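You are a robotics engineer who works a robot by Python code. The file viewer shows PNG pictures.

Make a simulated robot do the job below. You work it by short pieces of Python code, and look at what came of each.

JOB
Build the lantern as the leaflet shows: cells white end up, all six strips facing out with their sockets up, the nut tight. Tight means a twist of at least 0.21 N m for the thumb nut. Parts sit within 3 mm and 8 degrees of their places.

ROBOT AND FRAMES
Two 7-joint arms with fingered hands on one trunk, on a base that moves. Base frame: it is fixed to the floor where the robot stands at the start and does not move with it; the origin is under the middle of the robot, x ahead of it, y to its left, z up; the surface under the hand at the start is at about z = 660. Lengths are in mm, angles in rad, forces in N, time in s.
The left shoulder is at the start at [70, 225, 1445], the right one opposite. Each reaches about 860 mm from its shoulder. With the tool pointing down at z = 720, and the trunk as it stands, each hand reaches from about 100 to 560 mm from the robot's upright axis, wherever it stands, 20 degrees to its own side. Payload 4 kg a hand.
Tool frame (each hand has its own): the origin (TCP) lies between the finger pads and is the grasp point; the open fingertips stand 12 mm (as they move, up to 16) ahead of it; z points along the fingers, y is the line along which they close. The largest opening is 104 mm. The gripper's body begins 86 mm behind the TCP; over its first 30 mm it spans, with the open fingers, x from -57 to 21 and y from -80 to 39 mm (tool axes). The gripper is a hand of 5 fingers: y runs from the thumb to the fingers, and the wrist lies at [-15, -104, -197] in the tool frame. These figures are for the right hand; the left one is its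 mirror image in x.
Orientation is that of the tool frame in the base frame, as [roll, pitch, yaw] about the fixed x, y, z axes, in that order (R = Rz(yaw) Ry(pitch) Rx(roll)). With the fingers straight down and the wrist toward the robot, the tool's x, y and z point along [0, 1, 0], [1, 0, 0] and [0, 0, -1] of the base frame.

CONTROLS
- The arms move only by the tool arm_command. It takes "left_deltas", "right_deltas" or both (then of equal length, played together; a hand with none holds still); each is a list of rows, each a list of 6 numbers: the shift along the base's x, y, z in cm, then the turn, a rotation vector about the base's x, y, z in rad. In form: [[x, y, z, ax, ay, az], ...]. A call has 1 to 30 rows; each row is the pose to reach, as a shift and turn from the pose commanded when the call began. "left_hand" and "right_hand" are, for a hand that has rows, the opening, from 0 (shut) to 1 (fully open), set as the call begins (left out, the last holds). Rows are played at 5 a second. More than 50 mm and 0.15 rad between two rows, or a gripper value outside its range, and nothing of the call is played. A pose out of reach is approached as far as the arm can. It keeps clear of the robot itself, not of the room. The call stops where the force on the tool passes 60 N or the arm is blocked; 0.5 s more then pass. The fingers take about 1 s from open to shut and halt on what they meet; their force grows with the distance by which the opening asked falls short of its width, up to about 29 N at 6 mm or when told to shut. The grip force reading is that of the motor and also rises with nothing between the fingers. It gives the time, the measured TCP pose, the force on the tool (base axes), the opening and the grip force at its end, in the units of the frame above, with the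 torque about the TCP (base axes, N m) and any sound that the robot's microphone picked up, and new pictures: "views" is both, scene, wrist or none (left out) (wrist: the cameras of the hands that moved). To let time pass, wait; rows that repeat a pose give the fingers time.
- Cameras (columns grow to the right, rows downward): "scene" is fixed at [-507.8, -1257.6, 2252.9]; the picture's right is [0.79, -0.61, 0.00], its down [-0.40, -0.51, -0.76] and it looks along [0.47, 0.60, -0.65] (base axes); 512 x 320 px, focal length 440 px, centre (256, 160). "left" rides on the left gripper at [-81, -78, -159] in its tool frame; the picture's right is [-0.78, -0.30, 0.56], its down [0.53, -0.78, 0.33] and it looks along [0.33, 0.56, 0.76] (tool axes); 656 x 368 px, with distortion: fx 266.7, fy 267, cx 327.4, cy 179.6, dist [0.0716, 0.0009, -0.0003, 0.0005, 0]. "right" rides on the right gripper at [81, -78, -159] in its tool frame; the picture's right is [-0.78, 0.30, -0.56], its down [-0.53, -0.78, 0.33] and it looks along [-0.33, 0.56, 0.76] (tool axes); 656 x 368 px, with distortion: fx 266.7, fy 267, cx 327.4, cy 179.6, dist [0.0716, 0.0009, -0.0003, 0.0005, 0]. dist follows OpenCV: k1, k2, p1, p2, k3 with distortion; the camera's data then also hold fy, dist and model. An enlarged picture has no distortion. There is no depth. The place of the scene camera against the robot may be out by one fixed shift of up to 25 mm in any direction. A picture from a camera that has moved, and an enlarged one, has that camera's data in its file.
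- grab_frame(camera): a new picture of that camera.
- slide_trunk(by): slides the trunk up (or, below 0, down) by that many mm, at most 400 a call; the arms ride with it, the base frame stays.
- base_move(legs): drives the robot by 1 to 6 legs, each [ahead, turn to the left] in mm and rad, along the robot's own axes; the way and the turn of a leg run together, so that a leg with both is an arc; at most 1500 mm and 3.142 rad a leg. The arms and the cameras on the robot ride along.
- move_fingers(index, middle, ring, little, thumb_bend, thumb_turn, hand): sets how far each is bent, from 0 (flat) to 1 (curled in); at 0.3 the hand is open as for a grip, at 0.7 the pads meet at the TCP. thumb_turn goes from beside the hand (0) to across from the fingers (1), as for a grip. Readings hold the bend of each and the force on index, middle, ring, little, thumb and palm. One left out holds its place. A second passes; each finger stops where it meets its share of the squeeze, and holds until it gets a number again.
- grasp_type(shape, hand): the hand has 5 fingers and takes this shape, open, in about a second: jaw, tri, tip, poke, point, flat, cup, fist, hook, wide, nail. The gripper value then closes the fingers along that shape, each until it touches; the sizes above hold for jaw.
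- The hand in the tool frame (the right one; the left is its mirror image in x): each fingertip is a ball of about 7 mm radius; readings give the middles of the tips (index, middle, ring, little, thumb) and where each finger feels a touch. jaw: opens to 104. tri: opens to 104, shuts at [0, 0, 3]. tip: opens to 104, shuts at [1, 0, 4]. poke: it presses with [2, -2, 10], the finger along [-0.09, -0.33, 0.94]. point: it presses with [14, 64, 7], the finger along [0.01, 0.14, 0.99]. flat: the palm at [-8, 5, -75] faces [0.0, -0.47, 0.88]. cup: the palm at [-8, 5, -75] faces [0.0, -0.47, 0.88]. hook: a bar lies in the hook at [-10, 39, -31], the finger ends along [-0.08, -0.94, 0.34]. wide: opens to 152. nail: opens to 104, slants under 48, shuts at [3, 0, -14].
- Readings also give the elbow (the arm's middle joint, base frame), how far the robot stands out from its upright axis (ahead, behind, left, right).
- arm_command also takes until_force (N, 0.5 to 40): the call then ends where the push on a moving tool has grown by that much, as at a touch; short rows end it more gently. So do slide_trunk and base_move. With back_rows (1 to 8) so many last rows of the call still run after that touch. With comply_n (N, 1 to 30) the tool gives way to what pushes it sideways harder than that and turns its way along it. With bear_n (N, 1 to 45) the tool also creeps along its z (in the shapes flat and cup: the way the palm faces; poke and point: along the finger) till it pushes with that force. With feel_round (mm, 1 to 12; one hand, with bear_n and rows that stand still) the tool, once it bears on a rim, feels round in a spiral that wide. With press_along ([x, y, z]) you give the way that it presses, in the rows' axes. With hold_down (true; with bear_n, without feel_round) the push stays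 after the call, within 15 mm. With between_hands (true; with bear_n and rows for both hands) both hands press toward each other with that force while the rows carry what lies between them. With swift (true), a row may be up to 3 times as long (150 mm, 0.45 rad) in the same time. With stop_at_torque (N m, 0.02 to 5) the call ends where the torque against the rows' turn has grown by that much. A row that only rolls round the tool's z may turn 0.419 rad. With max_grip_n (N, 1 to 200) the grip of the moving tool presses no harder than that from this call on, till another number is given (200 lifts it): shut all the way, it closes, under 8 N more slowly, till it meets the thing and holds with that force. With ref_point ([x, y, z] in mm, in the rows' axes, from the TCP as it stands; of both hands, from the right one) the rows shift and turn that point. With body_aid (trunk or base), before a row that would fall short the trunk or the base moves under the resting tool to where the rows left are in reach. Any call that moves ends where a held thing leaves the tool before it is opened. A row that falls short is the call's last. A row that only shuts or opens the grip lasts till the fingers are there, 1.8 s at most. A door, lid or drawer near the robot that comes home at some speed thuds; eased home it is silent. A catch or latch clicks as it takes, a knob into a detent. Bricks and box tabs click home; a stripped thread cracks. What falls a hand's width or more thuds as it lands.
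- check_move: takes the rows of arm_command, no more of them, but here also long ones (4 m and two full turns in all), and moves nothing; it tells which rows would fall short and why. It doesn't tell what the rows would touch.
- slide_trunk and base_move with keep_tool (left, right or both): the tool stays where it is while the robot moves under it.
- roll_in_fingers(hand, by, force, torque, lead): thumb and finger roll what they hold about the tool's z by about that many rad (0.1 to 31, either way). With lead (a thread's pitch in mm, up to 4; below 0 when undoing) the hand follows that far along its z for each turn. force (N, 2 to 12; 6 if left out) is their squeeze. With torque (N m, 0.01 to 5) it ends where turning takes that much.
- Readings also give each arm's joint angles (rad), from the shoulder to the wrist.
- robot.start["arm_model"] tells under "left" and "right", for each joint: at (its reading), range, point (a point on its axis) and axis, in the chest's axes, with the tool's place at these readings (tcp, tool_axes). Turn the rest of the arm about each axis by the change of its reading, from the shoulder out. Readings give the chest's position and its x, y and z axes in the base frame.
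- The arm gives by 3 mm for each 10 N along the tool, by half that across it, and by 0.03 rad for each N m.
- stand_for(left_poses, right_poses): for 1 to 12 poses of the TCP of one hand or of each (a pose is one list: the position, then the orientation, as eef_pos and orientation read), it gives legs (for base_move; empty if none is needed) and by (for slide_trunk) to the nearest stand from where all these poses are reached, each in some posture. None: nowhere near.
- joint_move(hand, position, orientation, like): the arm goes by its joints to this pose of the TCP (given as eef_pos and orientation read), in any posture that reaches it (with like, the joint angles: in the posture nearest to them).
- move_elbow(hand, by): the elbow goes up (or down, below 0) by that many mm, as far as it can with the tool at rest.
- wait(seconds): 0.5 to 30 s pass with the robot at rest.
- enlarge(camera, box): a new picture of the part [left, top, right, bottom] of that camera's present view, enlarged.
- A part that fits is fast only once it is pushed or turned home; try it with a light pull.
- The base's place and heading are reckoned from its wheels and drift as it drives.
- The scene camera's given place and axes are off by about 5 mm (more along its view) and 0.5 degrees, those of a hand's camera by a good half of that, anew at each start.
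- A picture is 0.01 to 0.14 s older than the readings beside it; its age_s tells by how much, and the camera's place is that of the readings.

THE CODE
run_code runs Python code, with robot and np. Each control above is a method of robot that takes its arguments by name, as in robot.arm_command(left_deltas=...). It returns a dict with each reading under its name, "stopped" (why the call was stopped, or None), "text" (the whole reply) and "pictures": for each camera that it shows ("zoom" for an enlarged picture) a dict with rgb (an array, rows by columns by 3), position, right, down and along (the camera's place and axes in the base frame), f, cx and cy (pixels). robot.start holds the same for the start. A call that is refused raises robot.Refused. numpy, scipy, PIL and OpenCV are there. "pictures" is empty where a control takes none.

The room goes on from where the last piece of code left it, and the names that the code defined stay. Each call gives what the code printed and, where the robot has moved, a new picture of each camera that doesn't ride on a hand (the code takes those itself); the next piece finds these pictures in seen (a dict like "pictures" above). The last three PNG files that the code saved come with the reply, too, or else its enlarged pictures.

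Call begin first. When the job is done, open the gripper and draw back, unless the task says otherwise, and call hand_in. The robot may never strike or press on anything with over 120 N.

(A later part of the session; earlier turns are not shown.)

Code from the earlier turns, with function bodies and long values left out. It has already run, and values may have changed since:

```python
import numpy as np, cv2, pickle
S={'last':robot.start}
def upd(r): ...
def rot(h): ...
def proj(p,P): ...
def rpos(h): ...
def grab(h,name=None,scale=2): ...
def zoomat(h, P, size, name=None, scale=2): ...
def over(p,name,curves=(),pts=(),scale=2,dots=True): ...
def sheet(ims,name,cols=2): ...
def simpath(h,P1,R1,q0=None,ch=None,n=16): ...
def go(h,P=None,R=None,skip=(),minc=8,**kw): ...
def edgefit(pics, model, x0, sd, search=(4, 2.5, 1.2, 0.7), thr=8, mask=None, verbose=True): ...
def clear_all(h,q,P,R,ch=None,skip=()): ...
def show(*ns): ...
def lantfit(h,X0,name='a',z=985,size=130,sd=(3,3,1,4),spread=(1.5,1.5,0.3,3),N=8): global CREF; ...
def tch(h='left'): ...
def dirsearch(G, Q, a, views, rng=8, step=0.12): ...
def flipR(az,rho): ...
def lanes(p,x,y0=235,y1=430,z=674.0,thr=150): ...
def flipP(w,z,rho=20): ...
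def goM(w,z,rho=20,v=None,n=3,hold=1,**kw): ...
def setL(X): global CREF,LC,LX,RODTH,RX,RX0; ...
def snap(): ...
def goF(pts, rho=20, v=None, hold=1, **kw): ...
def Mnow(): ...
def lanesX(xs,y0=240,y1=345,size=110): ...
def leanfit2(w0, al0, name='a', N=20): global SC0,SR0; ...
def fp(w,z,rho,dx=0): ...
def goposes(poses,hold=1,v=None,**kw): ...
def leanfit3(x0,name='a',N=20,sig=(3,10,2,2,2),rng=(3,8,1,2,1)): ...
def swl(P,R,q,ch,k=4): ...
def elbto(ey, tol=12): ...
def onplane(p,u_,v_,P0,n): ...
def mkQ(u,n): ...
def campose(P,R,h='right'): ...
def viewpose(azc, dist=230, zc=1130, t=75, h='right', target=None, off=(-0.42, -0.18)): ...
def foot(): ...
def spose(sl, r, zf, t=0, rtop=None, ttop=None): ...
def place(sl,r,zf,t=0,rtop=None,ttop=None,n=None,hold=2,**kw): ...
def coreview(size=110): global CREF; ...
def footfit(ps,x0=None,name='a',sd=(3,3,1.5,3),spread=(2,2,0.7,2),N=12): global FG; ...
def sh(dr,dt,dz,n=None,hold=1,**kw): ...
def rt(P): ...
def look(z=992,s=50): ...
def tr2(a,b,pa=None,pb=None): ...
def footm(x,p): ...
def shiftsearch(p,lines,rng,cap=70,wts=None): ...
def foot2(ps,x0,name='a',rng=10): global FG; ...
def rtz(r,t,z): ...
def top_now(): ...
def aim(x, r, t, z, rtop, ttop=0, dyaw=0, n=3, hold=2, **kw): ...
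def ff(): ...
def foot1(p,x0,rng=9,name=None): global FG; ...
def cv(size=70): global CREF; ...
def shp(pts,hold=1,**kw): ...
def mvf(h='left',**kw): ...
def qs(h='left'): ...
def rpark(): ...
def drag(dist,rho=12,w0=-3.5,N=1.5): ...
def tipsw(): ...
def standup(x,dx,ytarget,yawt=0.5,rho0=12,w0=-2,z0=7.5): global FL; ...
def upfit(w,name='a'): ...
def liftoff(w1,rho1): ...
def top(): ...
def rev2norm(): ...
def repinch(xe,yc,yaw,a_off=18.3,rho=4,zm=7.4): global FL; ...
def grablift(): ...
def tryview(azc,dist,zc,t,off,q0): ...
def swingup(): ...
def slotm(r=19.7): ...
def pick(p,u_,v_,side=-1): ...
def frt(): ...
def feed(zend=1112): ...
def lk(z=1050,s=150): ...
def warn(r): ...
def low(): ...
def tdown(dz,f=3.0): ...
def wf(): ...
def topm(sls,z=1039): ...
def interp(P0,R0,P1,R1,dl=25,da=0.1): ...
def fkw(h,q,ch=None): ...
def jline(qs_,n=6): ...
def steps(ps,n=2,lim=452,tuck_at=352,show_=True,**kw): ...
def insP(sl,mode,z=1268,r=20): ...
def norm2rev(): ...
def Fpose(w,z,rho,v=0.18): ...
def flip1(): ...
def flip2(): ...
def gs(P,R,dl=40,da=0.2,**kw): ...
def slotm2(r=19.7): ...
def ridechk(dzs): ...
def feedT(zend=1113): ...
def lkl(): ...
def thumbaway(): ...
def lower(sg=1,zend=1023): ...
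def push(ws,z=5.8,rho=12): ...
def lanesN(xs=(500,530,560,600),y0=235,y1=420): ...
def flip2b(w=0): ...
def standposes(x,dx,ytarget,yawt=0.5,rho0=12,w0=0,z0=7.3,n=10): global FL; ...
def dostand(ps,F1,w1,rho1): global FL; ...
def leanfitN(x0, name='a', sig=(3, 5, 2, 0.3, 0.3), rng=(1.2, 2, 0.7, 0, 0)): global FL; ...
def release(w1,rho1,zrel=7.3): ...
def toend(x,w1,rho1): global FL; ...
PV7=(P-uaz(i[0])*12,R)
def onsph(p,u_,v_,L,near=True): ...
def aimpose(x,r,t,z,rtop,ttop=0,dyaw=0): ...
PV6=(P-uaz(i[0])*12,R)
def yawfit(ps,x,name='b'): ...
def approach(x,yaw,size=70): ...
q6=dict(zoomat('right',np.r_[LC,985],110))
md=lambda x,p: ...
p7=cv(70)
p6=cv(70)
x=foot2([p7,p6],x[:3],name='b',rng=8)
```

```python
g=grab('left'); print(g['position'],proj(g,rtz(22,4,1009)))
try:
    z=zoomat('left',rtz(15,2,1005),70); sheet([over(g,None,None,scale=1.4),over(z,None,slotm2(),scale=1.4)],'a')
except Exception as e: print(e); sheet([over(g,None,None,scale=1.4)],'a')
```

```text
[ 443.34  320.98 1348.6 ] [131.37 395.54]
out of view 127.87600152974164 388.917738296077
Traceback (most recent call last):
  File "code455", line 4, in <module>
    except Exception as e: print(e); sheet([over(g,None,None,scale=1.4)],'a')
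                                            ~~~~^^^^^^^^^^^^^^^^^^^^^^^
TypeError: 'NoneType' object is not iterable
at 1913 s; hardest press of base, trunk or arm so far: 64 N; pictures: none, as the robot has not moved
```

```python
q0=np.array(S['last']['right_joint angles'])
for azc,dist,zc,t,off in [(245,230,1020,90,(-0.4,0.0)),(255,230,1020,90,(-0.4,0.0)),(255,240,1040,95,(-0.4,0.1)),(250,230,1020,100,(-0.4,0.1)),(250,170,1220,45,(-0.45,0.1)),(240,170,1220,45,(-0.45,0.1)),(250,150,1220,35,(-0.45,0.1)),(260,150,1220,35,(-0.5,0.1))]:
    P,R,i,q,e,k,c=tryview(azc,dist,zc,t,off,q0); print(azc,dist,zc,t,P.round(),np.round(i,2),'err',np.round(e,2),k,round(c))
```

```text
245 230 1020 90 [416.  75. 939.] [449.    -0.36   0.02] err 0.0 core 10
255 230 1020 90 [426.  73. 939.] [459.    -0.36   0.02] err 0.0 core 10
255 240 1040 95 [437.  64. 973.] [454.    -0.25   0.18] err 0.0 core 23
250 230 1020 100 [435.  79. 968.] [449.    -0.25   0.18] err 0.0 core 11
250 170 1220 45 [ 448.   28. 1050.] [455.    -0.36   0.21] err 0.0 core 58
240 170 1220 45 [ 430.   27. 1050.] [445.    -0.36   0.21] err 0.0 core 58
250 150 1220 35 [ 453.   24. 1043.] [461.    -0.43   0.13] err 0.0 core 60
260 150 1220 35 [ 473.   26. 1043.] [468.    -0.46   0.15] err 0.0 core 66
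at 1913 s; hardest press of base, trunk or arm so far: 64 N; pictures: none, as the robot has not moved
```

```python
P,R,i,q,e,k,c=tryview(255,275,1025,90,(-0.36,0.03),q0); print(P.round(),e,k,c)
sp=simpath('right',P,R,q0,None,8); print([(min(clear_all('right',s[0],s[2],s[3]).items(),key=lambda a:a[1])) for s in sp])
if c>35:
    PVL=(P,R); go('right',P,R,quiet=True); pl=cv(70); print(pl['position'])
    FG=top_now(); 
    xs=edgefit([pl],footm,x,(1,0.3,2,1),search=(2,0.9,0.5),thr=8); print(xs,'DZ',top_now()[2]-xs[2])
    sheet([over(pl,None,footm(xs,pl)+pl['md'],scale=1.4)],'a')
```

```text
[414.  29. 944.] 1.5069282709391624e-05 core 51.64815499055115
[('core', 69.29826064852595), ('core', 68.07782008084764), ('core', 65.70048106462724), ('core', 63.35185863528726), ('core', 61.03704591469396), ('core', 58.76108808469972), ('core', 56.528964727430704), ('core', 54.34557212513916), ('core', 51.648056173186475)]
[ 355.31 -143.49 1025.26]
   edgefit [  23.17    3.93 1010.65    0.48] inl [24, 22, 0, 14, 4]
[  23.17    3.93 1010.65    0.48] DZ 266.9152632856666
at 1915 s; hardest press of base, trunk or arm so far: 64 N; pictures: scene, a.png
```

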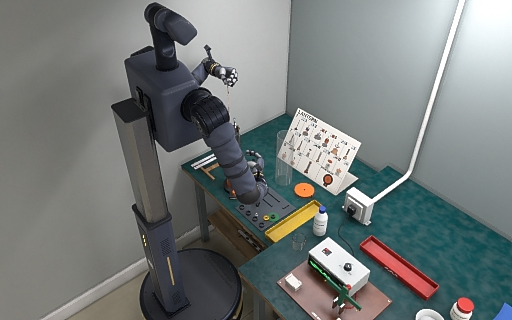

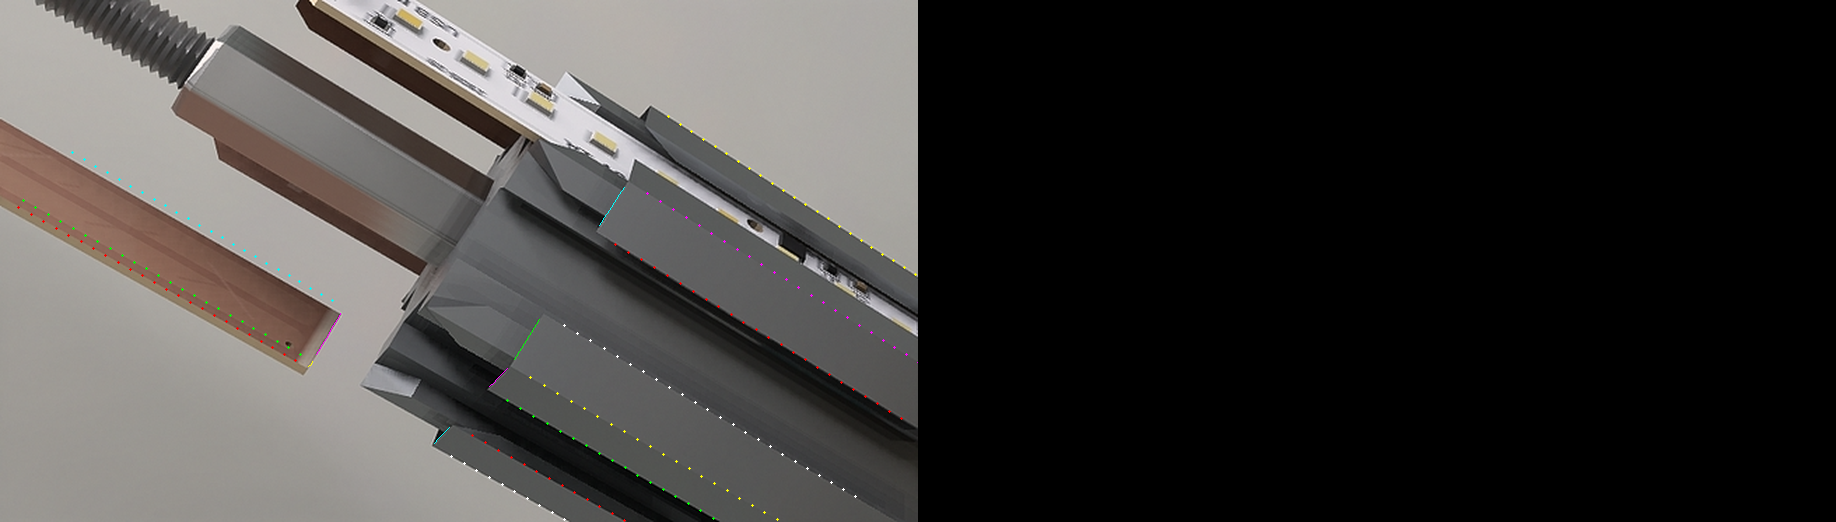

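```python
DZ=267.0
q0=np.array(S['last']['right_joint angles']); P,R,i,q,e,k,c=tryview(256,170,1210,48,(-0.45,0.1),q0); print(P.round(),e,k,c)
sp=simpath('right',P,R,q0,None,8); print([round(min(clear_all('right',s[0],s[2],s[3]).values())) for s in sp])
PVS=(P,R); go('right',P,R,quiet=True); ims=[]
p=cv(70); x=foot1(p,[24,3],rng=9); sheet(ims+[over(p,None,p['md']+slotm2(),scale=1.4)],'a')
```

```text
[ 457.   37. 1043.] 1.3516559788560208e-05 core 51.593340433751855
[51, 50, 49, 49, 48, 49, 49, 50, 52]
   foot [  23.9    4.  1010.6    0.2] score 739 top [  25.8   -0.  1277.6] [4.0, 5.7, 0.0, 0.0, 9.8, 0.0]
at 1917 s; hardest press of base, trunk or arm so far: 64 N; pictures: scene, a.png
```

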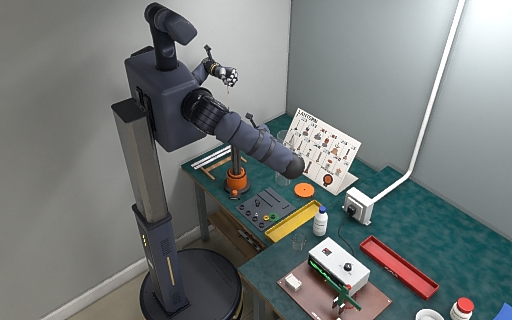

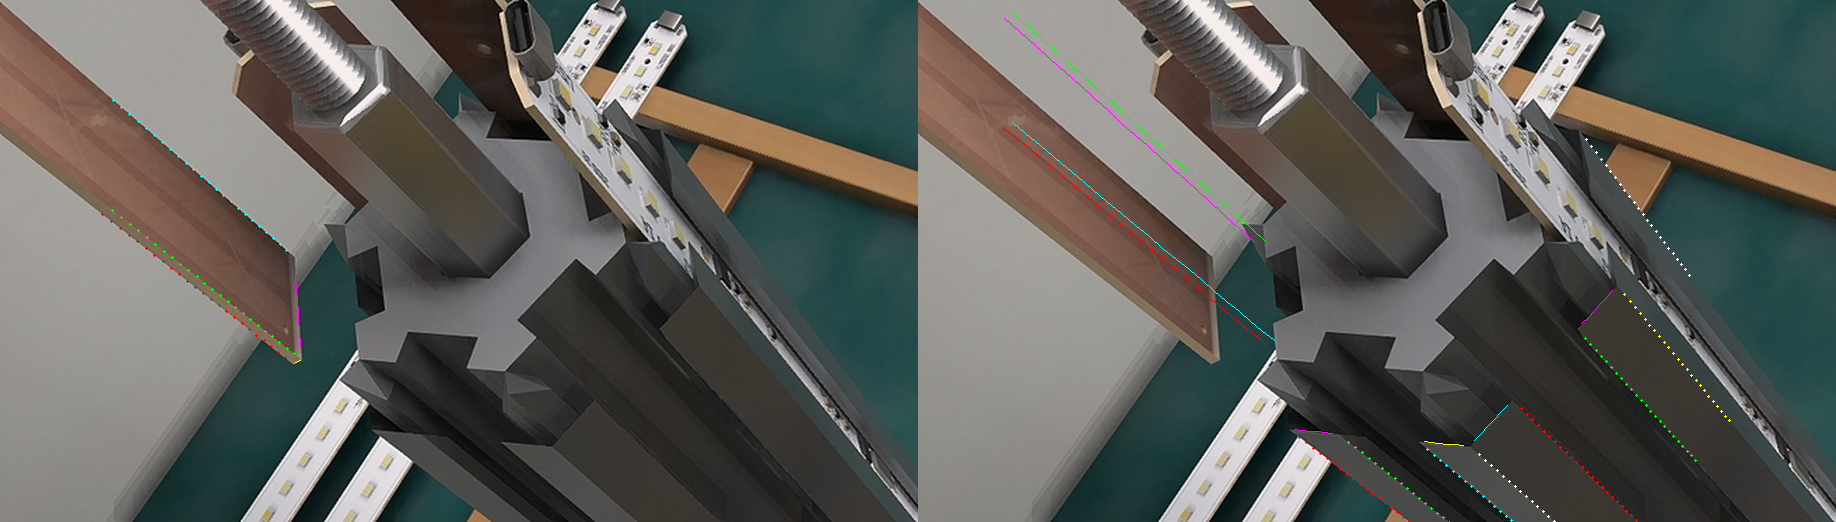

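```python
ims=[]
aim(x,24.5,0,1007,26,0,0,n=2,hold=1); x=foot1(cv(70),[24.5,0],rng=7)
if abs(x[0]-24.5)<4 and abs(x[1])<3:
    aim(x,24,0,1001.8,25.5,0,0,n=2,hold=0); aim([24,0,1001.8],18.3,0,1001.8,24,0,0,n=2,hold=1); ff(); qs()
    p=cv(55); ims.append(over(p,None,slotm2(),scale=1.4))
sheet(ims,'a')
```

```text
foot [  24.1   -0.4 1007.1    0.2] score 749 top [  26.    -0.1 1274.1] [4.0, 5.7, 0.1, 0.0, 9.8, 0.0]
    ff [4.2, 5.5, 0.1, 0.0, 9.8, 0.1] F [-0.5 -0.8  0.5] top [  24.1   -0.  1268.8]
     [175.3, 314.5, 1135.8] [0.173, 0.269, 0.213, 1.789, 1.943, -1.703, 0.305] out 408.0
at 1919 s; hardest press of base, trunk or arm so far: 64 N; pictures: scene, a.png
```

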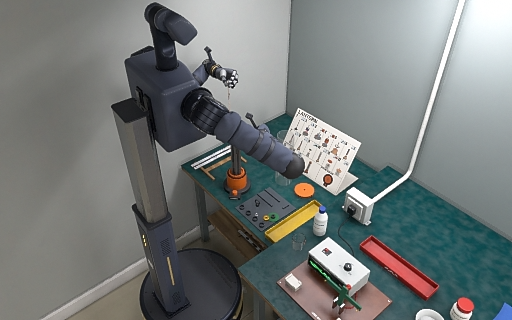

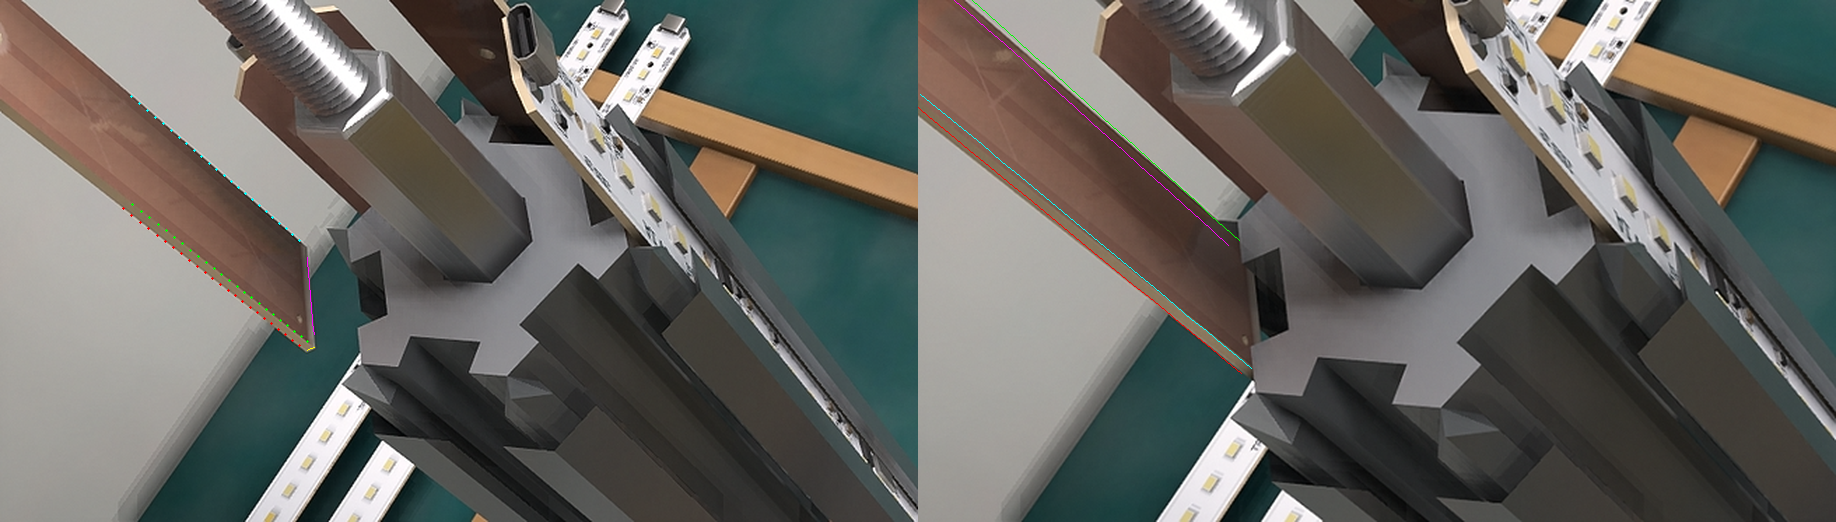

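```python
r=shp([(-1.5,0,-3),(-2.3,0,-7),(-3,0,-11),(-3.3,0,-15),(-3.3,0,-20),(-3.3,0,-25)],until_force=3); print(r['stopped']); wf(); qs()
p=cv(60); sheet([over(p,None,slotm2(),scale=1.4)],'a')
```

```text
None
   top [  20.6   -0.  1243.7] f [-0.4  -0.1  -0.19] [4.4, 5.2, 0.0, 0.1, 9.7, 0.0] out 405.0 q5-7 [1.92, -1.714, 0.227]
     [168.0, 311.7, 1132.2] [0.152, 0.257, 0.197, 1.733, 1.92, -1.714, 0.227] out 405.0
at 1921 s; hardest press of base, trunk or arm so far: 64 N; pictures: scene, a.png
```

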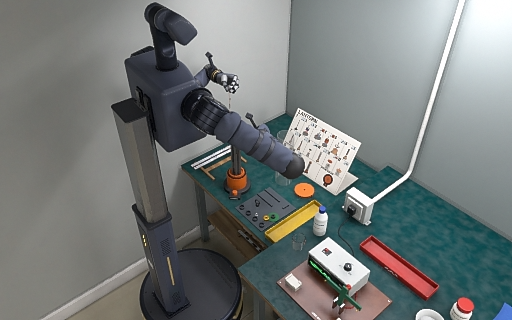

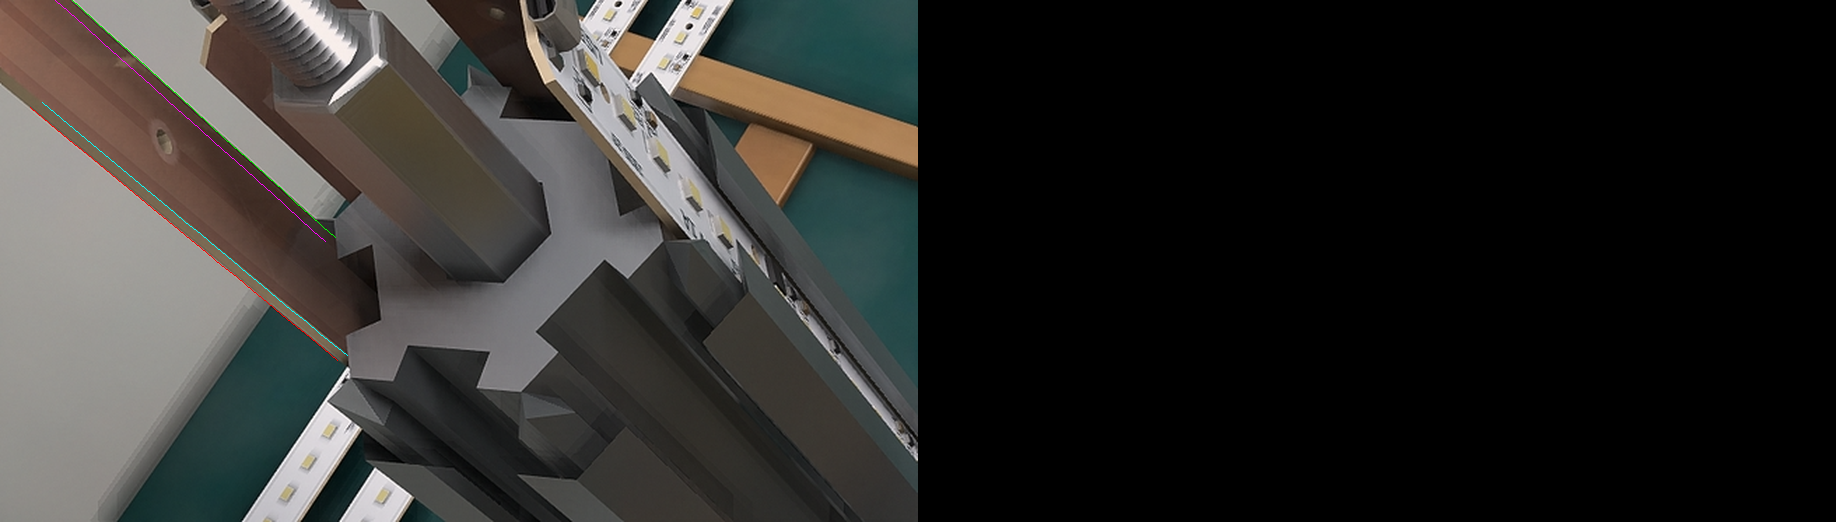

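```python
rpark(); ridechk([0,-60,-120,-170,-225]); qs(); print(S['last']['left_fingertips'], rot('left').round(2))
for i,t in enumerate(S['last']['left_fingertips']): print(i, rt(rpos('left')+rot('left')@np.array(t)))
```

```text
0 [{'wall': 50}, {}]
-60 [{'rod': 59, 'wall': 50}, {}]
-120 [{'rod': 11, 'core': 42, 'strips': 43, 'wall': 50}, {}]
-170 [{'rod': -4, 'core': 12, 'strips': 12, 'wall': 50}, {}]
-225 [{'rod': -4, 'core': -9, 'strips': -9, 'wall': 50}, {}]
     [167.2, 311.5, 1130.8] [0.154, 0.257, 0.199, 1.733, 1.922, -1.714, 0.229] out 406.0
[[-8.9, 7.4, 3.9], [8.3, 5.6, 4.5], [24.6, -5.4, -64.5], [37.0, -6.2, -70.0], [0.0, -6.6, 3.4]] [[ 0.14  0.78 -0.62]
 [-0.06 -0.61 -0.79]
 [-0.99  0.15 -0.04]]
0 [  13.9    0.3 1253. ]
1 [  13.1    0.1 1235.8]
2 [  27.1  -68.6 1220.7]
3 [  26.6  -74.7 1208.6]
4 [  26.5    0.3 1242.2]
at 1923 s; hardest press of base, trunk or arm so far: 64 N; pictures: scene
```

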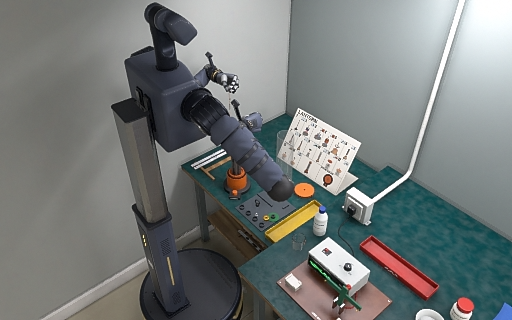

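```python
feedT(1120); ims=[]; lkl(); tch(); qs(); sheet(ims,'a')
```

```text
top [  20.6   -0.  1199.7] f [-0.01  0.02 -0.2 ] [4.5, 5.4, 0.0, 0.0, 9.9, 0.0] out 406.0
   top [  20.6   -0.  1155.5] f [ 0.07 -0.41  0.25] [4.4, 4.5, 0.0, 0.0, 9.1, 0.0] out 406.0
   top [  20.6   -0.  1120. ] f [-0.09  0.36 -0.07] [4.7, 4.4, 0.0, 0.0, 9.2, 0.0] out 406.0
   tips [[-8.9, 7.4, 3.9], [8.9, 4.3, 5.5]] [0.0, -6.6, 3.4] touch [[-10.5, 2.9, 3.4], [7.5, 0.4, 4.5], None, None, [-0.1, -1.5, 3.7]] ff [4.7, 4.4, 0.0, 0.0, 9.2, 0.0]
     [169.7, 309.9, 1009.6] [0.152, 0.253, 0.201, 1.726, 1.916, -1.721, 0.223] out 406.0
at 1935 s; hardest press of base, trunk or arm so far: 64 N; pictures: scene, a.png
```

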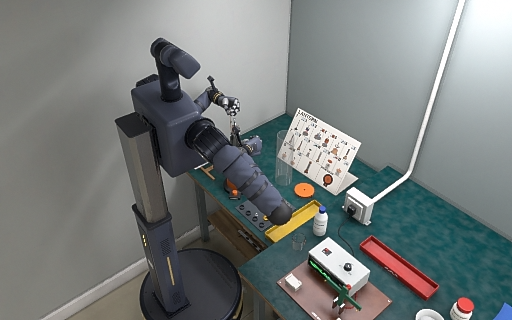

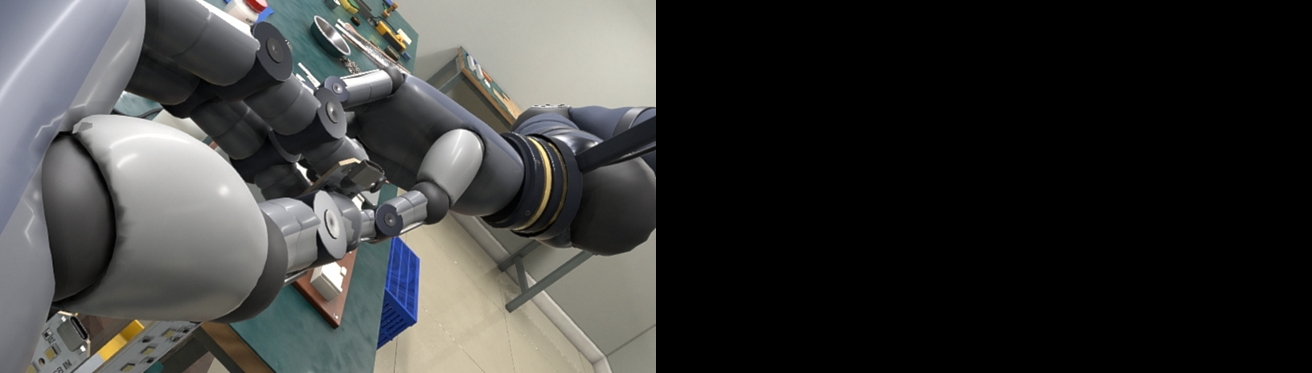

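```python
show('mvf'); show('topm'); ims=[]
for k in range(4):
    mvf(index=0.08,middle=0.08)
    T=S['last']['left_fingertips']; print([rt(rpos('left')+rot('left')@np.array(T[i])) for i in (0,1,4)])
    if min(T[0][1],T[1][1])>78: break
wf(); tch(); lkl(); sheet(ims,'a')
```

```text
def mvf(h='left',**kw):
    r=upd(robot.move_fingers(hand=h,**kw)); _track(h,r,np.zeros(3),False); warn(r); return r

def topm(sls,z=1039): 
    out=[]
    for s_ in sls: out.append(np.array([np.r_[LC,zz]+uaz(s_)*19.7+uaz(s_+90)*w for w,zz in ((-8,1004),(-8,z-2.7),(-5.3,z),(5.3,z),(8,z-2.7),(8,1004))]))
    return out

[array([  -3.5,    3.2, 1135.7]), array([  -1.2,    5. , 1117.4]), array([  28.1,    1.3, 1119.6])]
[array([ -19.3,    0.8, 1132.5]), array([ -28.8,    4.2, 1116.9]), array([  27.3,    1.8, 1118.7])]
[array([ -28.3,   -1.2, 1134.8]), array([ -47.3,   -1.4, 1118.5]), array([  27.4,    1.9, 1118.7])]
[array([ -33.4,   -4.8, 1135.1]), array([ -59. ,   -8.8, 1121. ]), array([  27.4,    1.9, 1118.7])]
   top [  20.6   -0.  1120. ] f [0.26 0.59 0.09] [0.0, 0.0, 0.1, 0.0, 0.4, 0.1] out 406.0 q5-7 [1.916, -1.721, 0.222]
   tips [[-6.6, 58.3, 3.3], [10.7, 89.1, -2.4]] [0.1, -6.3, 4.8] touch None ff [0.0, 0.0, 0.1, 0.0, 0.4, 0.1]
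at 1940 s; hardest press of base, trunk or arm so far: 64 N; pictures: scene, a.png
```

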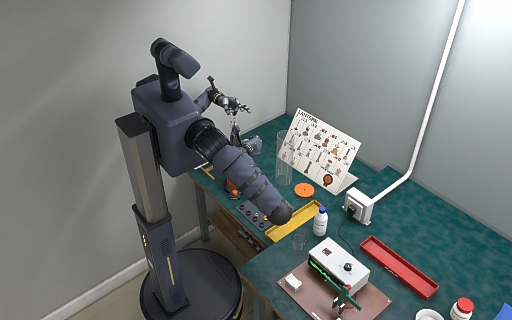

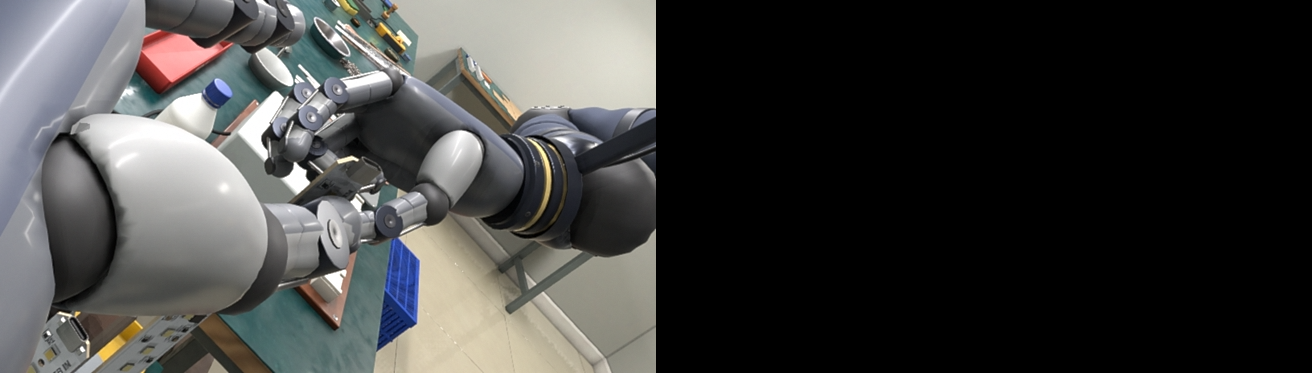

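```python
for k in range(5):
    mvf(index=0.08)
    T=S['last']['left_fingertips']; print([rt(rpos('left')+rot('left')@np.array(T[i])) for i in (0,1,4)],S['last']['left_finger forces'])
    if T[0][1]>76: break
wf(); ims=[]; lkl(); sheet(ims,'a')
```

```text
[array([ -36.6,   -5.3, 1136. ]), array([ -72.8,  -20.7, 1124.6]), array([  27.4,    1.9, 1118.7])] [0.0, 0.0, 0.0, 0.0, 0.3, 0.0]
[array([ -41.6,   -7.2, 1137. ]), array([ -72.8,  -20.7, 1124.6]), array([  27.4,    1.9, 1118.7])] [0.0, 0.0, 0.0, 0.0, 0.2, 0.0]
[array([ -41.6,   -7.2, 1137. ]), array([ -72.8,  -20.7, 1124.6]), array([  27.4,    1.9, 1118.7])] [0.0, 0.0, 0.1, 0.0, 0.2, 0.0]
[array([ -41.9,   -7.7, 1138.4]), array([ -72.8,  -20.7, 1124.6]), array([  27.4,    1.9, 1118.7])] [0.0, 0.0, 0.0, 0.0, 0.3, 0.0]
[array([ -46.3,  -11.4, 1138.6]), array([ -72.8,  -20.9, 1124.6]), array([  27.4,    1.7, 1118.7])] [0.1, 0.0, 0.0, 0.0, 0.4, 0.0]
   top [  20.6   -0.  1120. ] f [ 0.45  0.33 -0.3 ] [0.0, 0.0, 0.0, 0.0, 0.4, 0.0] out 406.0 q5-7 [1.916, -1.721, 0.222]
at 1946 s; hardest press of base, trunk or arm so far: 64 N; pictures: scene, a.png
```

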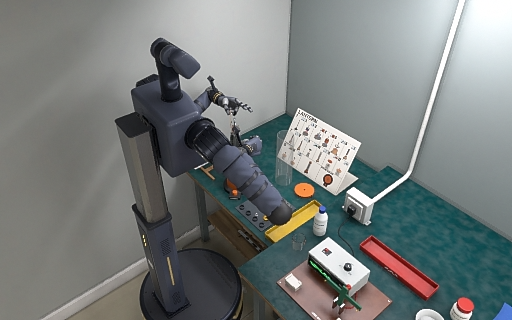

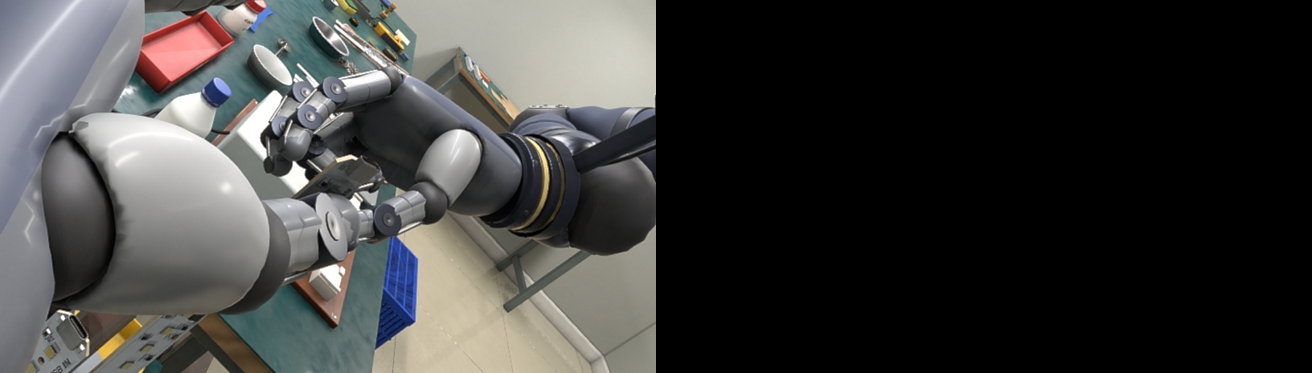

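```python
ims=[]; lower(); tch(); sheet(ims[-4:],'a')
```

```text
top [  20.7    0.  1090.1] f [ 0.42 -0.19 -0.02] [0.0, 0.1, 0.0, 0.0, 0.7, 0.1] out 406.0
   top [  20.8    0.1 1060.1] f [ 1.56 -0.    0.75] [0.0, 0.0, 0.0, 0.1, 1.1, 0.0] out 406.0
   top [  21.3    0.2 1060.1] f [ 0.99 -0.11  0.26] [0.0, 0.0, 0.1, 0.0, 0.8, 0.1] out 406.0 q5-7 [1.916, -1.721, 0.225]
   top [  21.3    0.2 1030.1] f [ 0.89  0.05 -0.26] [0.0, 0.1, 0.0, 0.0, 0.8, 0.1] out 406.0
   top [  21.3    0.  1023.1] f [ 0.18 -0.19 -0.29] [0.0, 0.1, 0.1, 0.0, 0.7, 0.0] out 407.0
   tips [[-10.0, 87.8, -16.5], [10.1, 95.0, -9.9]] [0.1, -7.2, 4.4] touch [None, None, None, None, [1.5, -0.5, 4.1]] ff [0.0, 0.1, 0.1, 0.0, 0.7, 0.0]
at 1957 s; hardest press of base, trunk or arm so far: 64 N; pictures: scene, a.png
```

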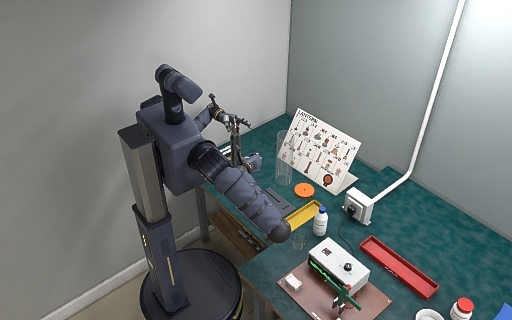

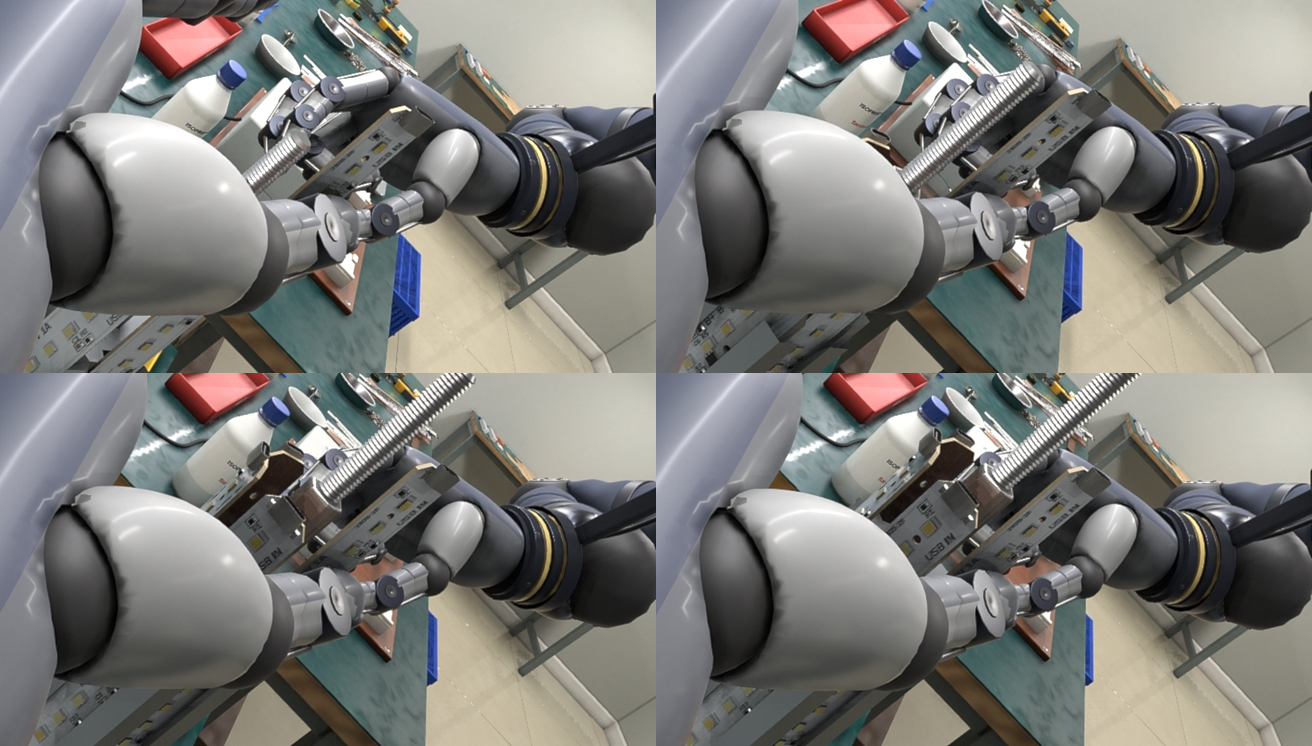

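```python
ims=[]
sh(0.6,0,0,n=1,hold=1); wf(); lkl()
sh(0.6,0,0,n=1,hold=1); r=upd(robot.wait(seconds=1)); lkl(); print(r.get('sound'),r['left_finger forces'])
r=mvf(thumb_bend=0.3); print([l for l in r['text'].split('\n') if 'sound' in l.lower() or 'thud' in l.lower()]); wf(); tch(); lkl(); sheet(ims,'a')
```

```text
top [  21.9   -0.1 1023.2] f [ 0.52 -0.03 -0.32] [0.0, 0.0, 0.0, 0.1, 0.6, 0.0] out 407.0 q5-7 [1.918, -1.721, 0.23]
None [0.0, 0.1, 0.1, 0.0, 0.5, 0.1]
[]
   top [  22.4   -0.2 1023.3] f [-0.47  0.02  0.32] [0.0, 0.1, 0.0, 0.0, 0.0, 0.0] out 407.0 q5-7 [1.918, -1.721, 0.229]
   tips [[-10.0, 87.8, -16.5], [10.1, 95.0, -9.9]] [11.8, -58.6, 1.7] touch None ff [0.0, 0.1, 0.0, 0.0, 0.0, 0.0]
at 1961 s; hardest press of base, trunk or arm so far: 64 N; pictures: scene, a.png
```

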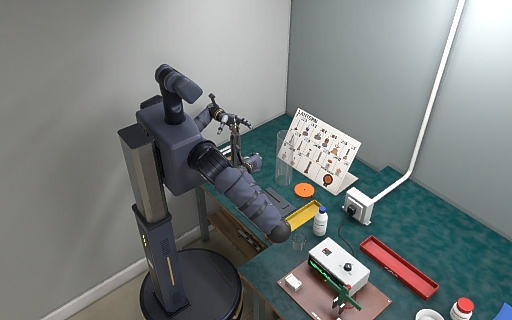

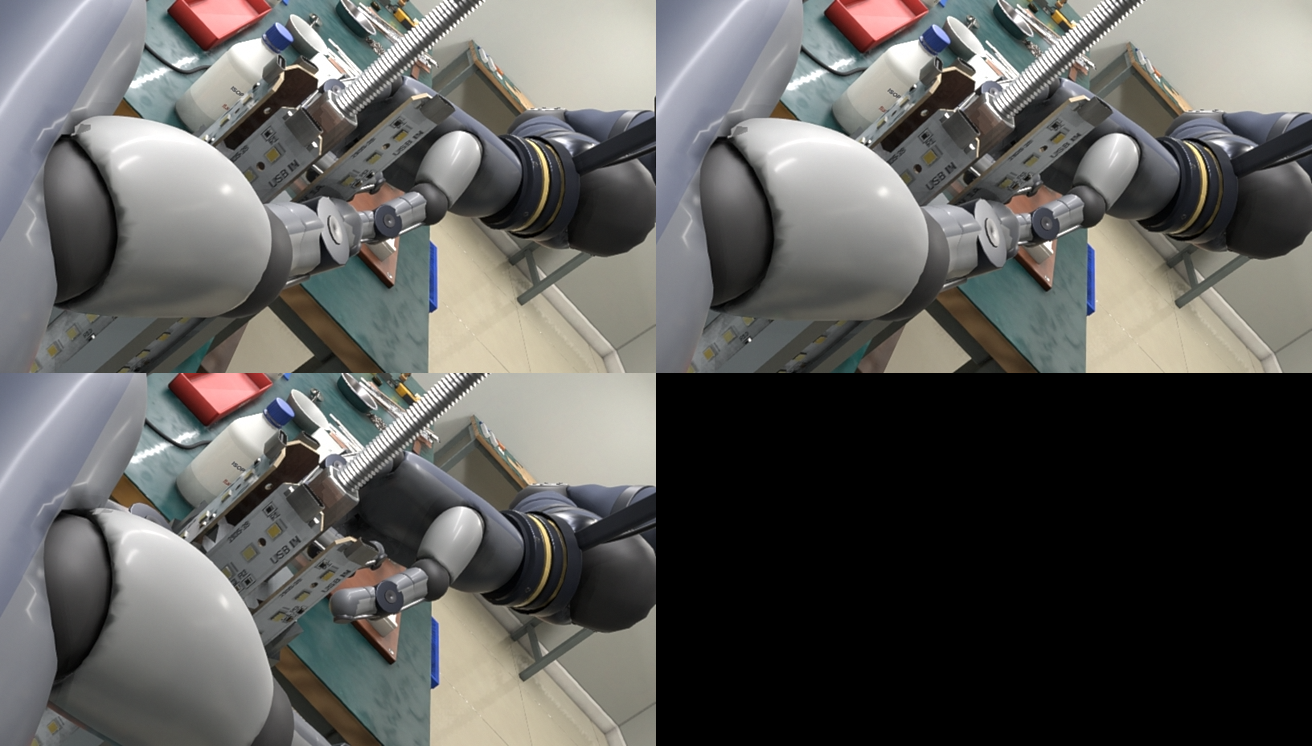

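```python
top(); NSTRIP=4; qs()
go('right',*PVS,quiet=True)
X=lantfit('right',LX,name=None); p=cv(110)
sheet([over(p,None,topm([317.4,17.4,77.4,137.4]),scale=1.4)],'a'); print(X)
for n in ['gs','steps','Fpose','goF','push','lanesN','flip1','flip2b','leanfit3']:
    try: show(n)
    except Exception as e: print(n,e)
```

```text
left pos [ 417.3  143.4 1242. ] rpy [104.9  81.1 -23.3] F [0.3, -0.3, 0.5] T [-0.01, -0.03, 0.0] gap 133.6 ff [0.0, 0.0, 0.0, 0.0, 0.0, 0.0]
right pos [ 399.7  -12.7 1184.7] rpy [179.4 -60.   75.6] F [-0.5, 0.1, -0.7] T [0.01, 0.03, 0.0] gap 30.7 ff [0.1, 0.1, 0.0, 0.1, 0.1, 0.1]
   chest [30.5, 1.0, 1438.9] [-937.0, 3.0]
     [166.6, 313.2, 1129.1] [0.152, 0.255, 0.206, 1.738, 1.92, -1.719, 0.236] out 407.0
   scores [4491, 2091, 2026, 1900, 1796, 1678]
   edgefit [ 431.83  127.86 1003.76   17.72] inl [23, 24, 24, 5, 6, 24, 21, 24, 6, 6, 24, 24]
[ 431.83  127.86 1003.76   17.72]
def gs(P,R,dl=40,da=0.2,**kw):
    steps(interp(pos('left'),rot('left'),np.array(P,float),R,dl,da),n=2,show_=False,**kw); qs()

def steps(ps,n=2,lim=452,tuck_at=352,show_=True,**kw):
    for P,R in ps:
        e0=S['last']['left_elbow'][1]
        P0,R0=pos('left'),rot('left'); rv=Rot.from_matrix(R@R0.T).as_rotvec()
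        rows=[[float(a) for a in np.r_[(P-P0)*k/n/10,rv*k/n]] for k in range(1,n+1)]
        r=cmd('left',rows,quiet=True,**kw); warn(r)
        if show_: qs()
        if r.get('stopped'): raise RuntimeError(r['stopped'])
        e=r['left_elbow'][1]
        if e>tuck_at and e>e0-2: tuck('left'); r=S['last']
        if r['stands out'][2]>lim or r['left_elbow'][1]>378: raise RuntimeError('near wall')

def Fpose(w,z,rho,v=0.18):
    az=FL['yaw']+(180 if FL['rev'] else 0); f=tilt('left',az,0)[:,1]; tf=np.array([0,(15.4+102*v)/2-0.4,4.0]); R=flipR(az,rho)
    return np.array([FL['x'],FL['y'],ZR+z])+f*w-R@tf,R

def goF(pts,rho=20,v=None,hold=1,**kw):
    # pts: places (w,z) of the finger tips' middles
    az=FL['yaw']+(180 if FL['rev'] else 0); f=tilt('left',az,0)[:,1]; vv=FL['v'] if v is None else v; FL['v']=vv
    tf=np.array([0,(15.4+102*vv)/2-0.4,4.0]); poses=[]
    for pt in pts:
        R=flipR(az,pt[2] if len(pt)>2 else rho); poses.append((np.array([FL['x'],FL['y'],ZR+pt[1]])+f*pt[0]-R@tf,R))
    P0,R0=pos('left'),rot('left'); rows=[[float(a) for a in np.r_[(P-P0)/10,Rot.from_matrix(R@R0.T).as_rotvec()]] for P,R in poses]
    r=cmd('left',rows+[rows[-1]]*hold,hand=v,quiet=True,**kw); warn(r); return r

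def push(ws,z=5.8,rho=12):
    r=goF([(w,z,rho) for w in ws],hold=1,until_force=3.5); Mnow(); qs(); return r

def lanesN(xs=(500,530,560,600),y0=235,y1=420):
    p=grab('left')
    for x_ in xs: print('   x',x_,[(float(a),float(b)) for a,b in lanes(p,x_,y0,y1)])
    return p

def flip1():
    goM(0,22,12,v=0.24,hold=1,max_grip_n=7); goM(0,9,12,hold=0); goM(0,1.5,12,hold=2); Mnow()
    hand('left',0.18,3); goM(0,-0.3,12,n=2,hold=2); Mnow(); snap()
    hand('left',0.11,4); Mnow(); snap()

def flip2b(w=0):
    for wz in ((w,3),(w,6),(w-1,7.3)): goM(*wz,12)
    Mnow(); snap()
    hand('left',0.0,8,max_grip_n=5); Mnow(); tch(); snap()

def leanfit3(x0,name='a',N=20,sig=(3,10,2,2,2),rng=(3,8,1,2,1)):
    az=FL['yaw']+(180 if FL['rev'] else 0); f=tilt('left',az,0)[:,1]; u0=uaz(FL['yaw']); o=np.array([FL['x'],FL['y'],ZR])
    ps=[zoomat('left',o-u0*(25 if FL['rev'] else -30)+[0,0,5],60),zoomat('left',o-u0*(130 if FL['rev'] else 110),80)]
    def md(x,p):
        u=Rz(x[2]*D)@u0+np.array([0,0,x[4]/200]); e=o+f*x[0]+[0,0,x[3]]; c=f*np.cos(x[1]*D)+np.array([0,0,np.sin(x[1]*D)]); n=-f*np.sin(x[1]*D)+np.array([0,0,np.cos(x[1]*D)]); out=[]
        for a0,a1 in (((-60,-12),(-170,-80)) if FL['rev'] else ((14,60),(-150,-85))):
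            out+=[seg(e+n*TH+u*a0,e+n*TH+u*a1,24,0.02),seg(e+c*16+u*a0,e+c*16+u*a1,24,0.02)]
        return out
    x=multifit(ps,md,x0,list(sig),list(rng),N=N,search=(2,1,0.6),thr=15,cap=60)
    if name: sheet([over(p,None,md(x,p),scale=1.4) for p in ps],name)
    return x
at 1966 s; hardest press of base, trunk or arm so far: 64 N; pictures: scene, a.png
```

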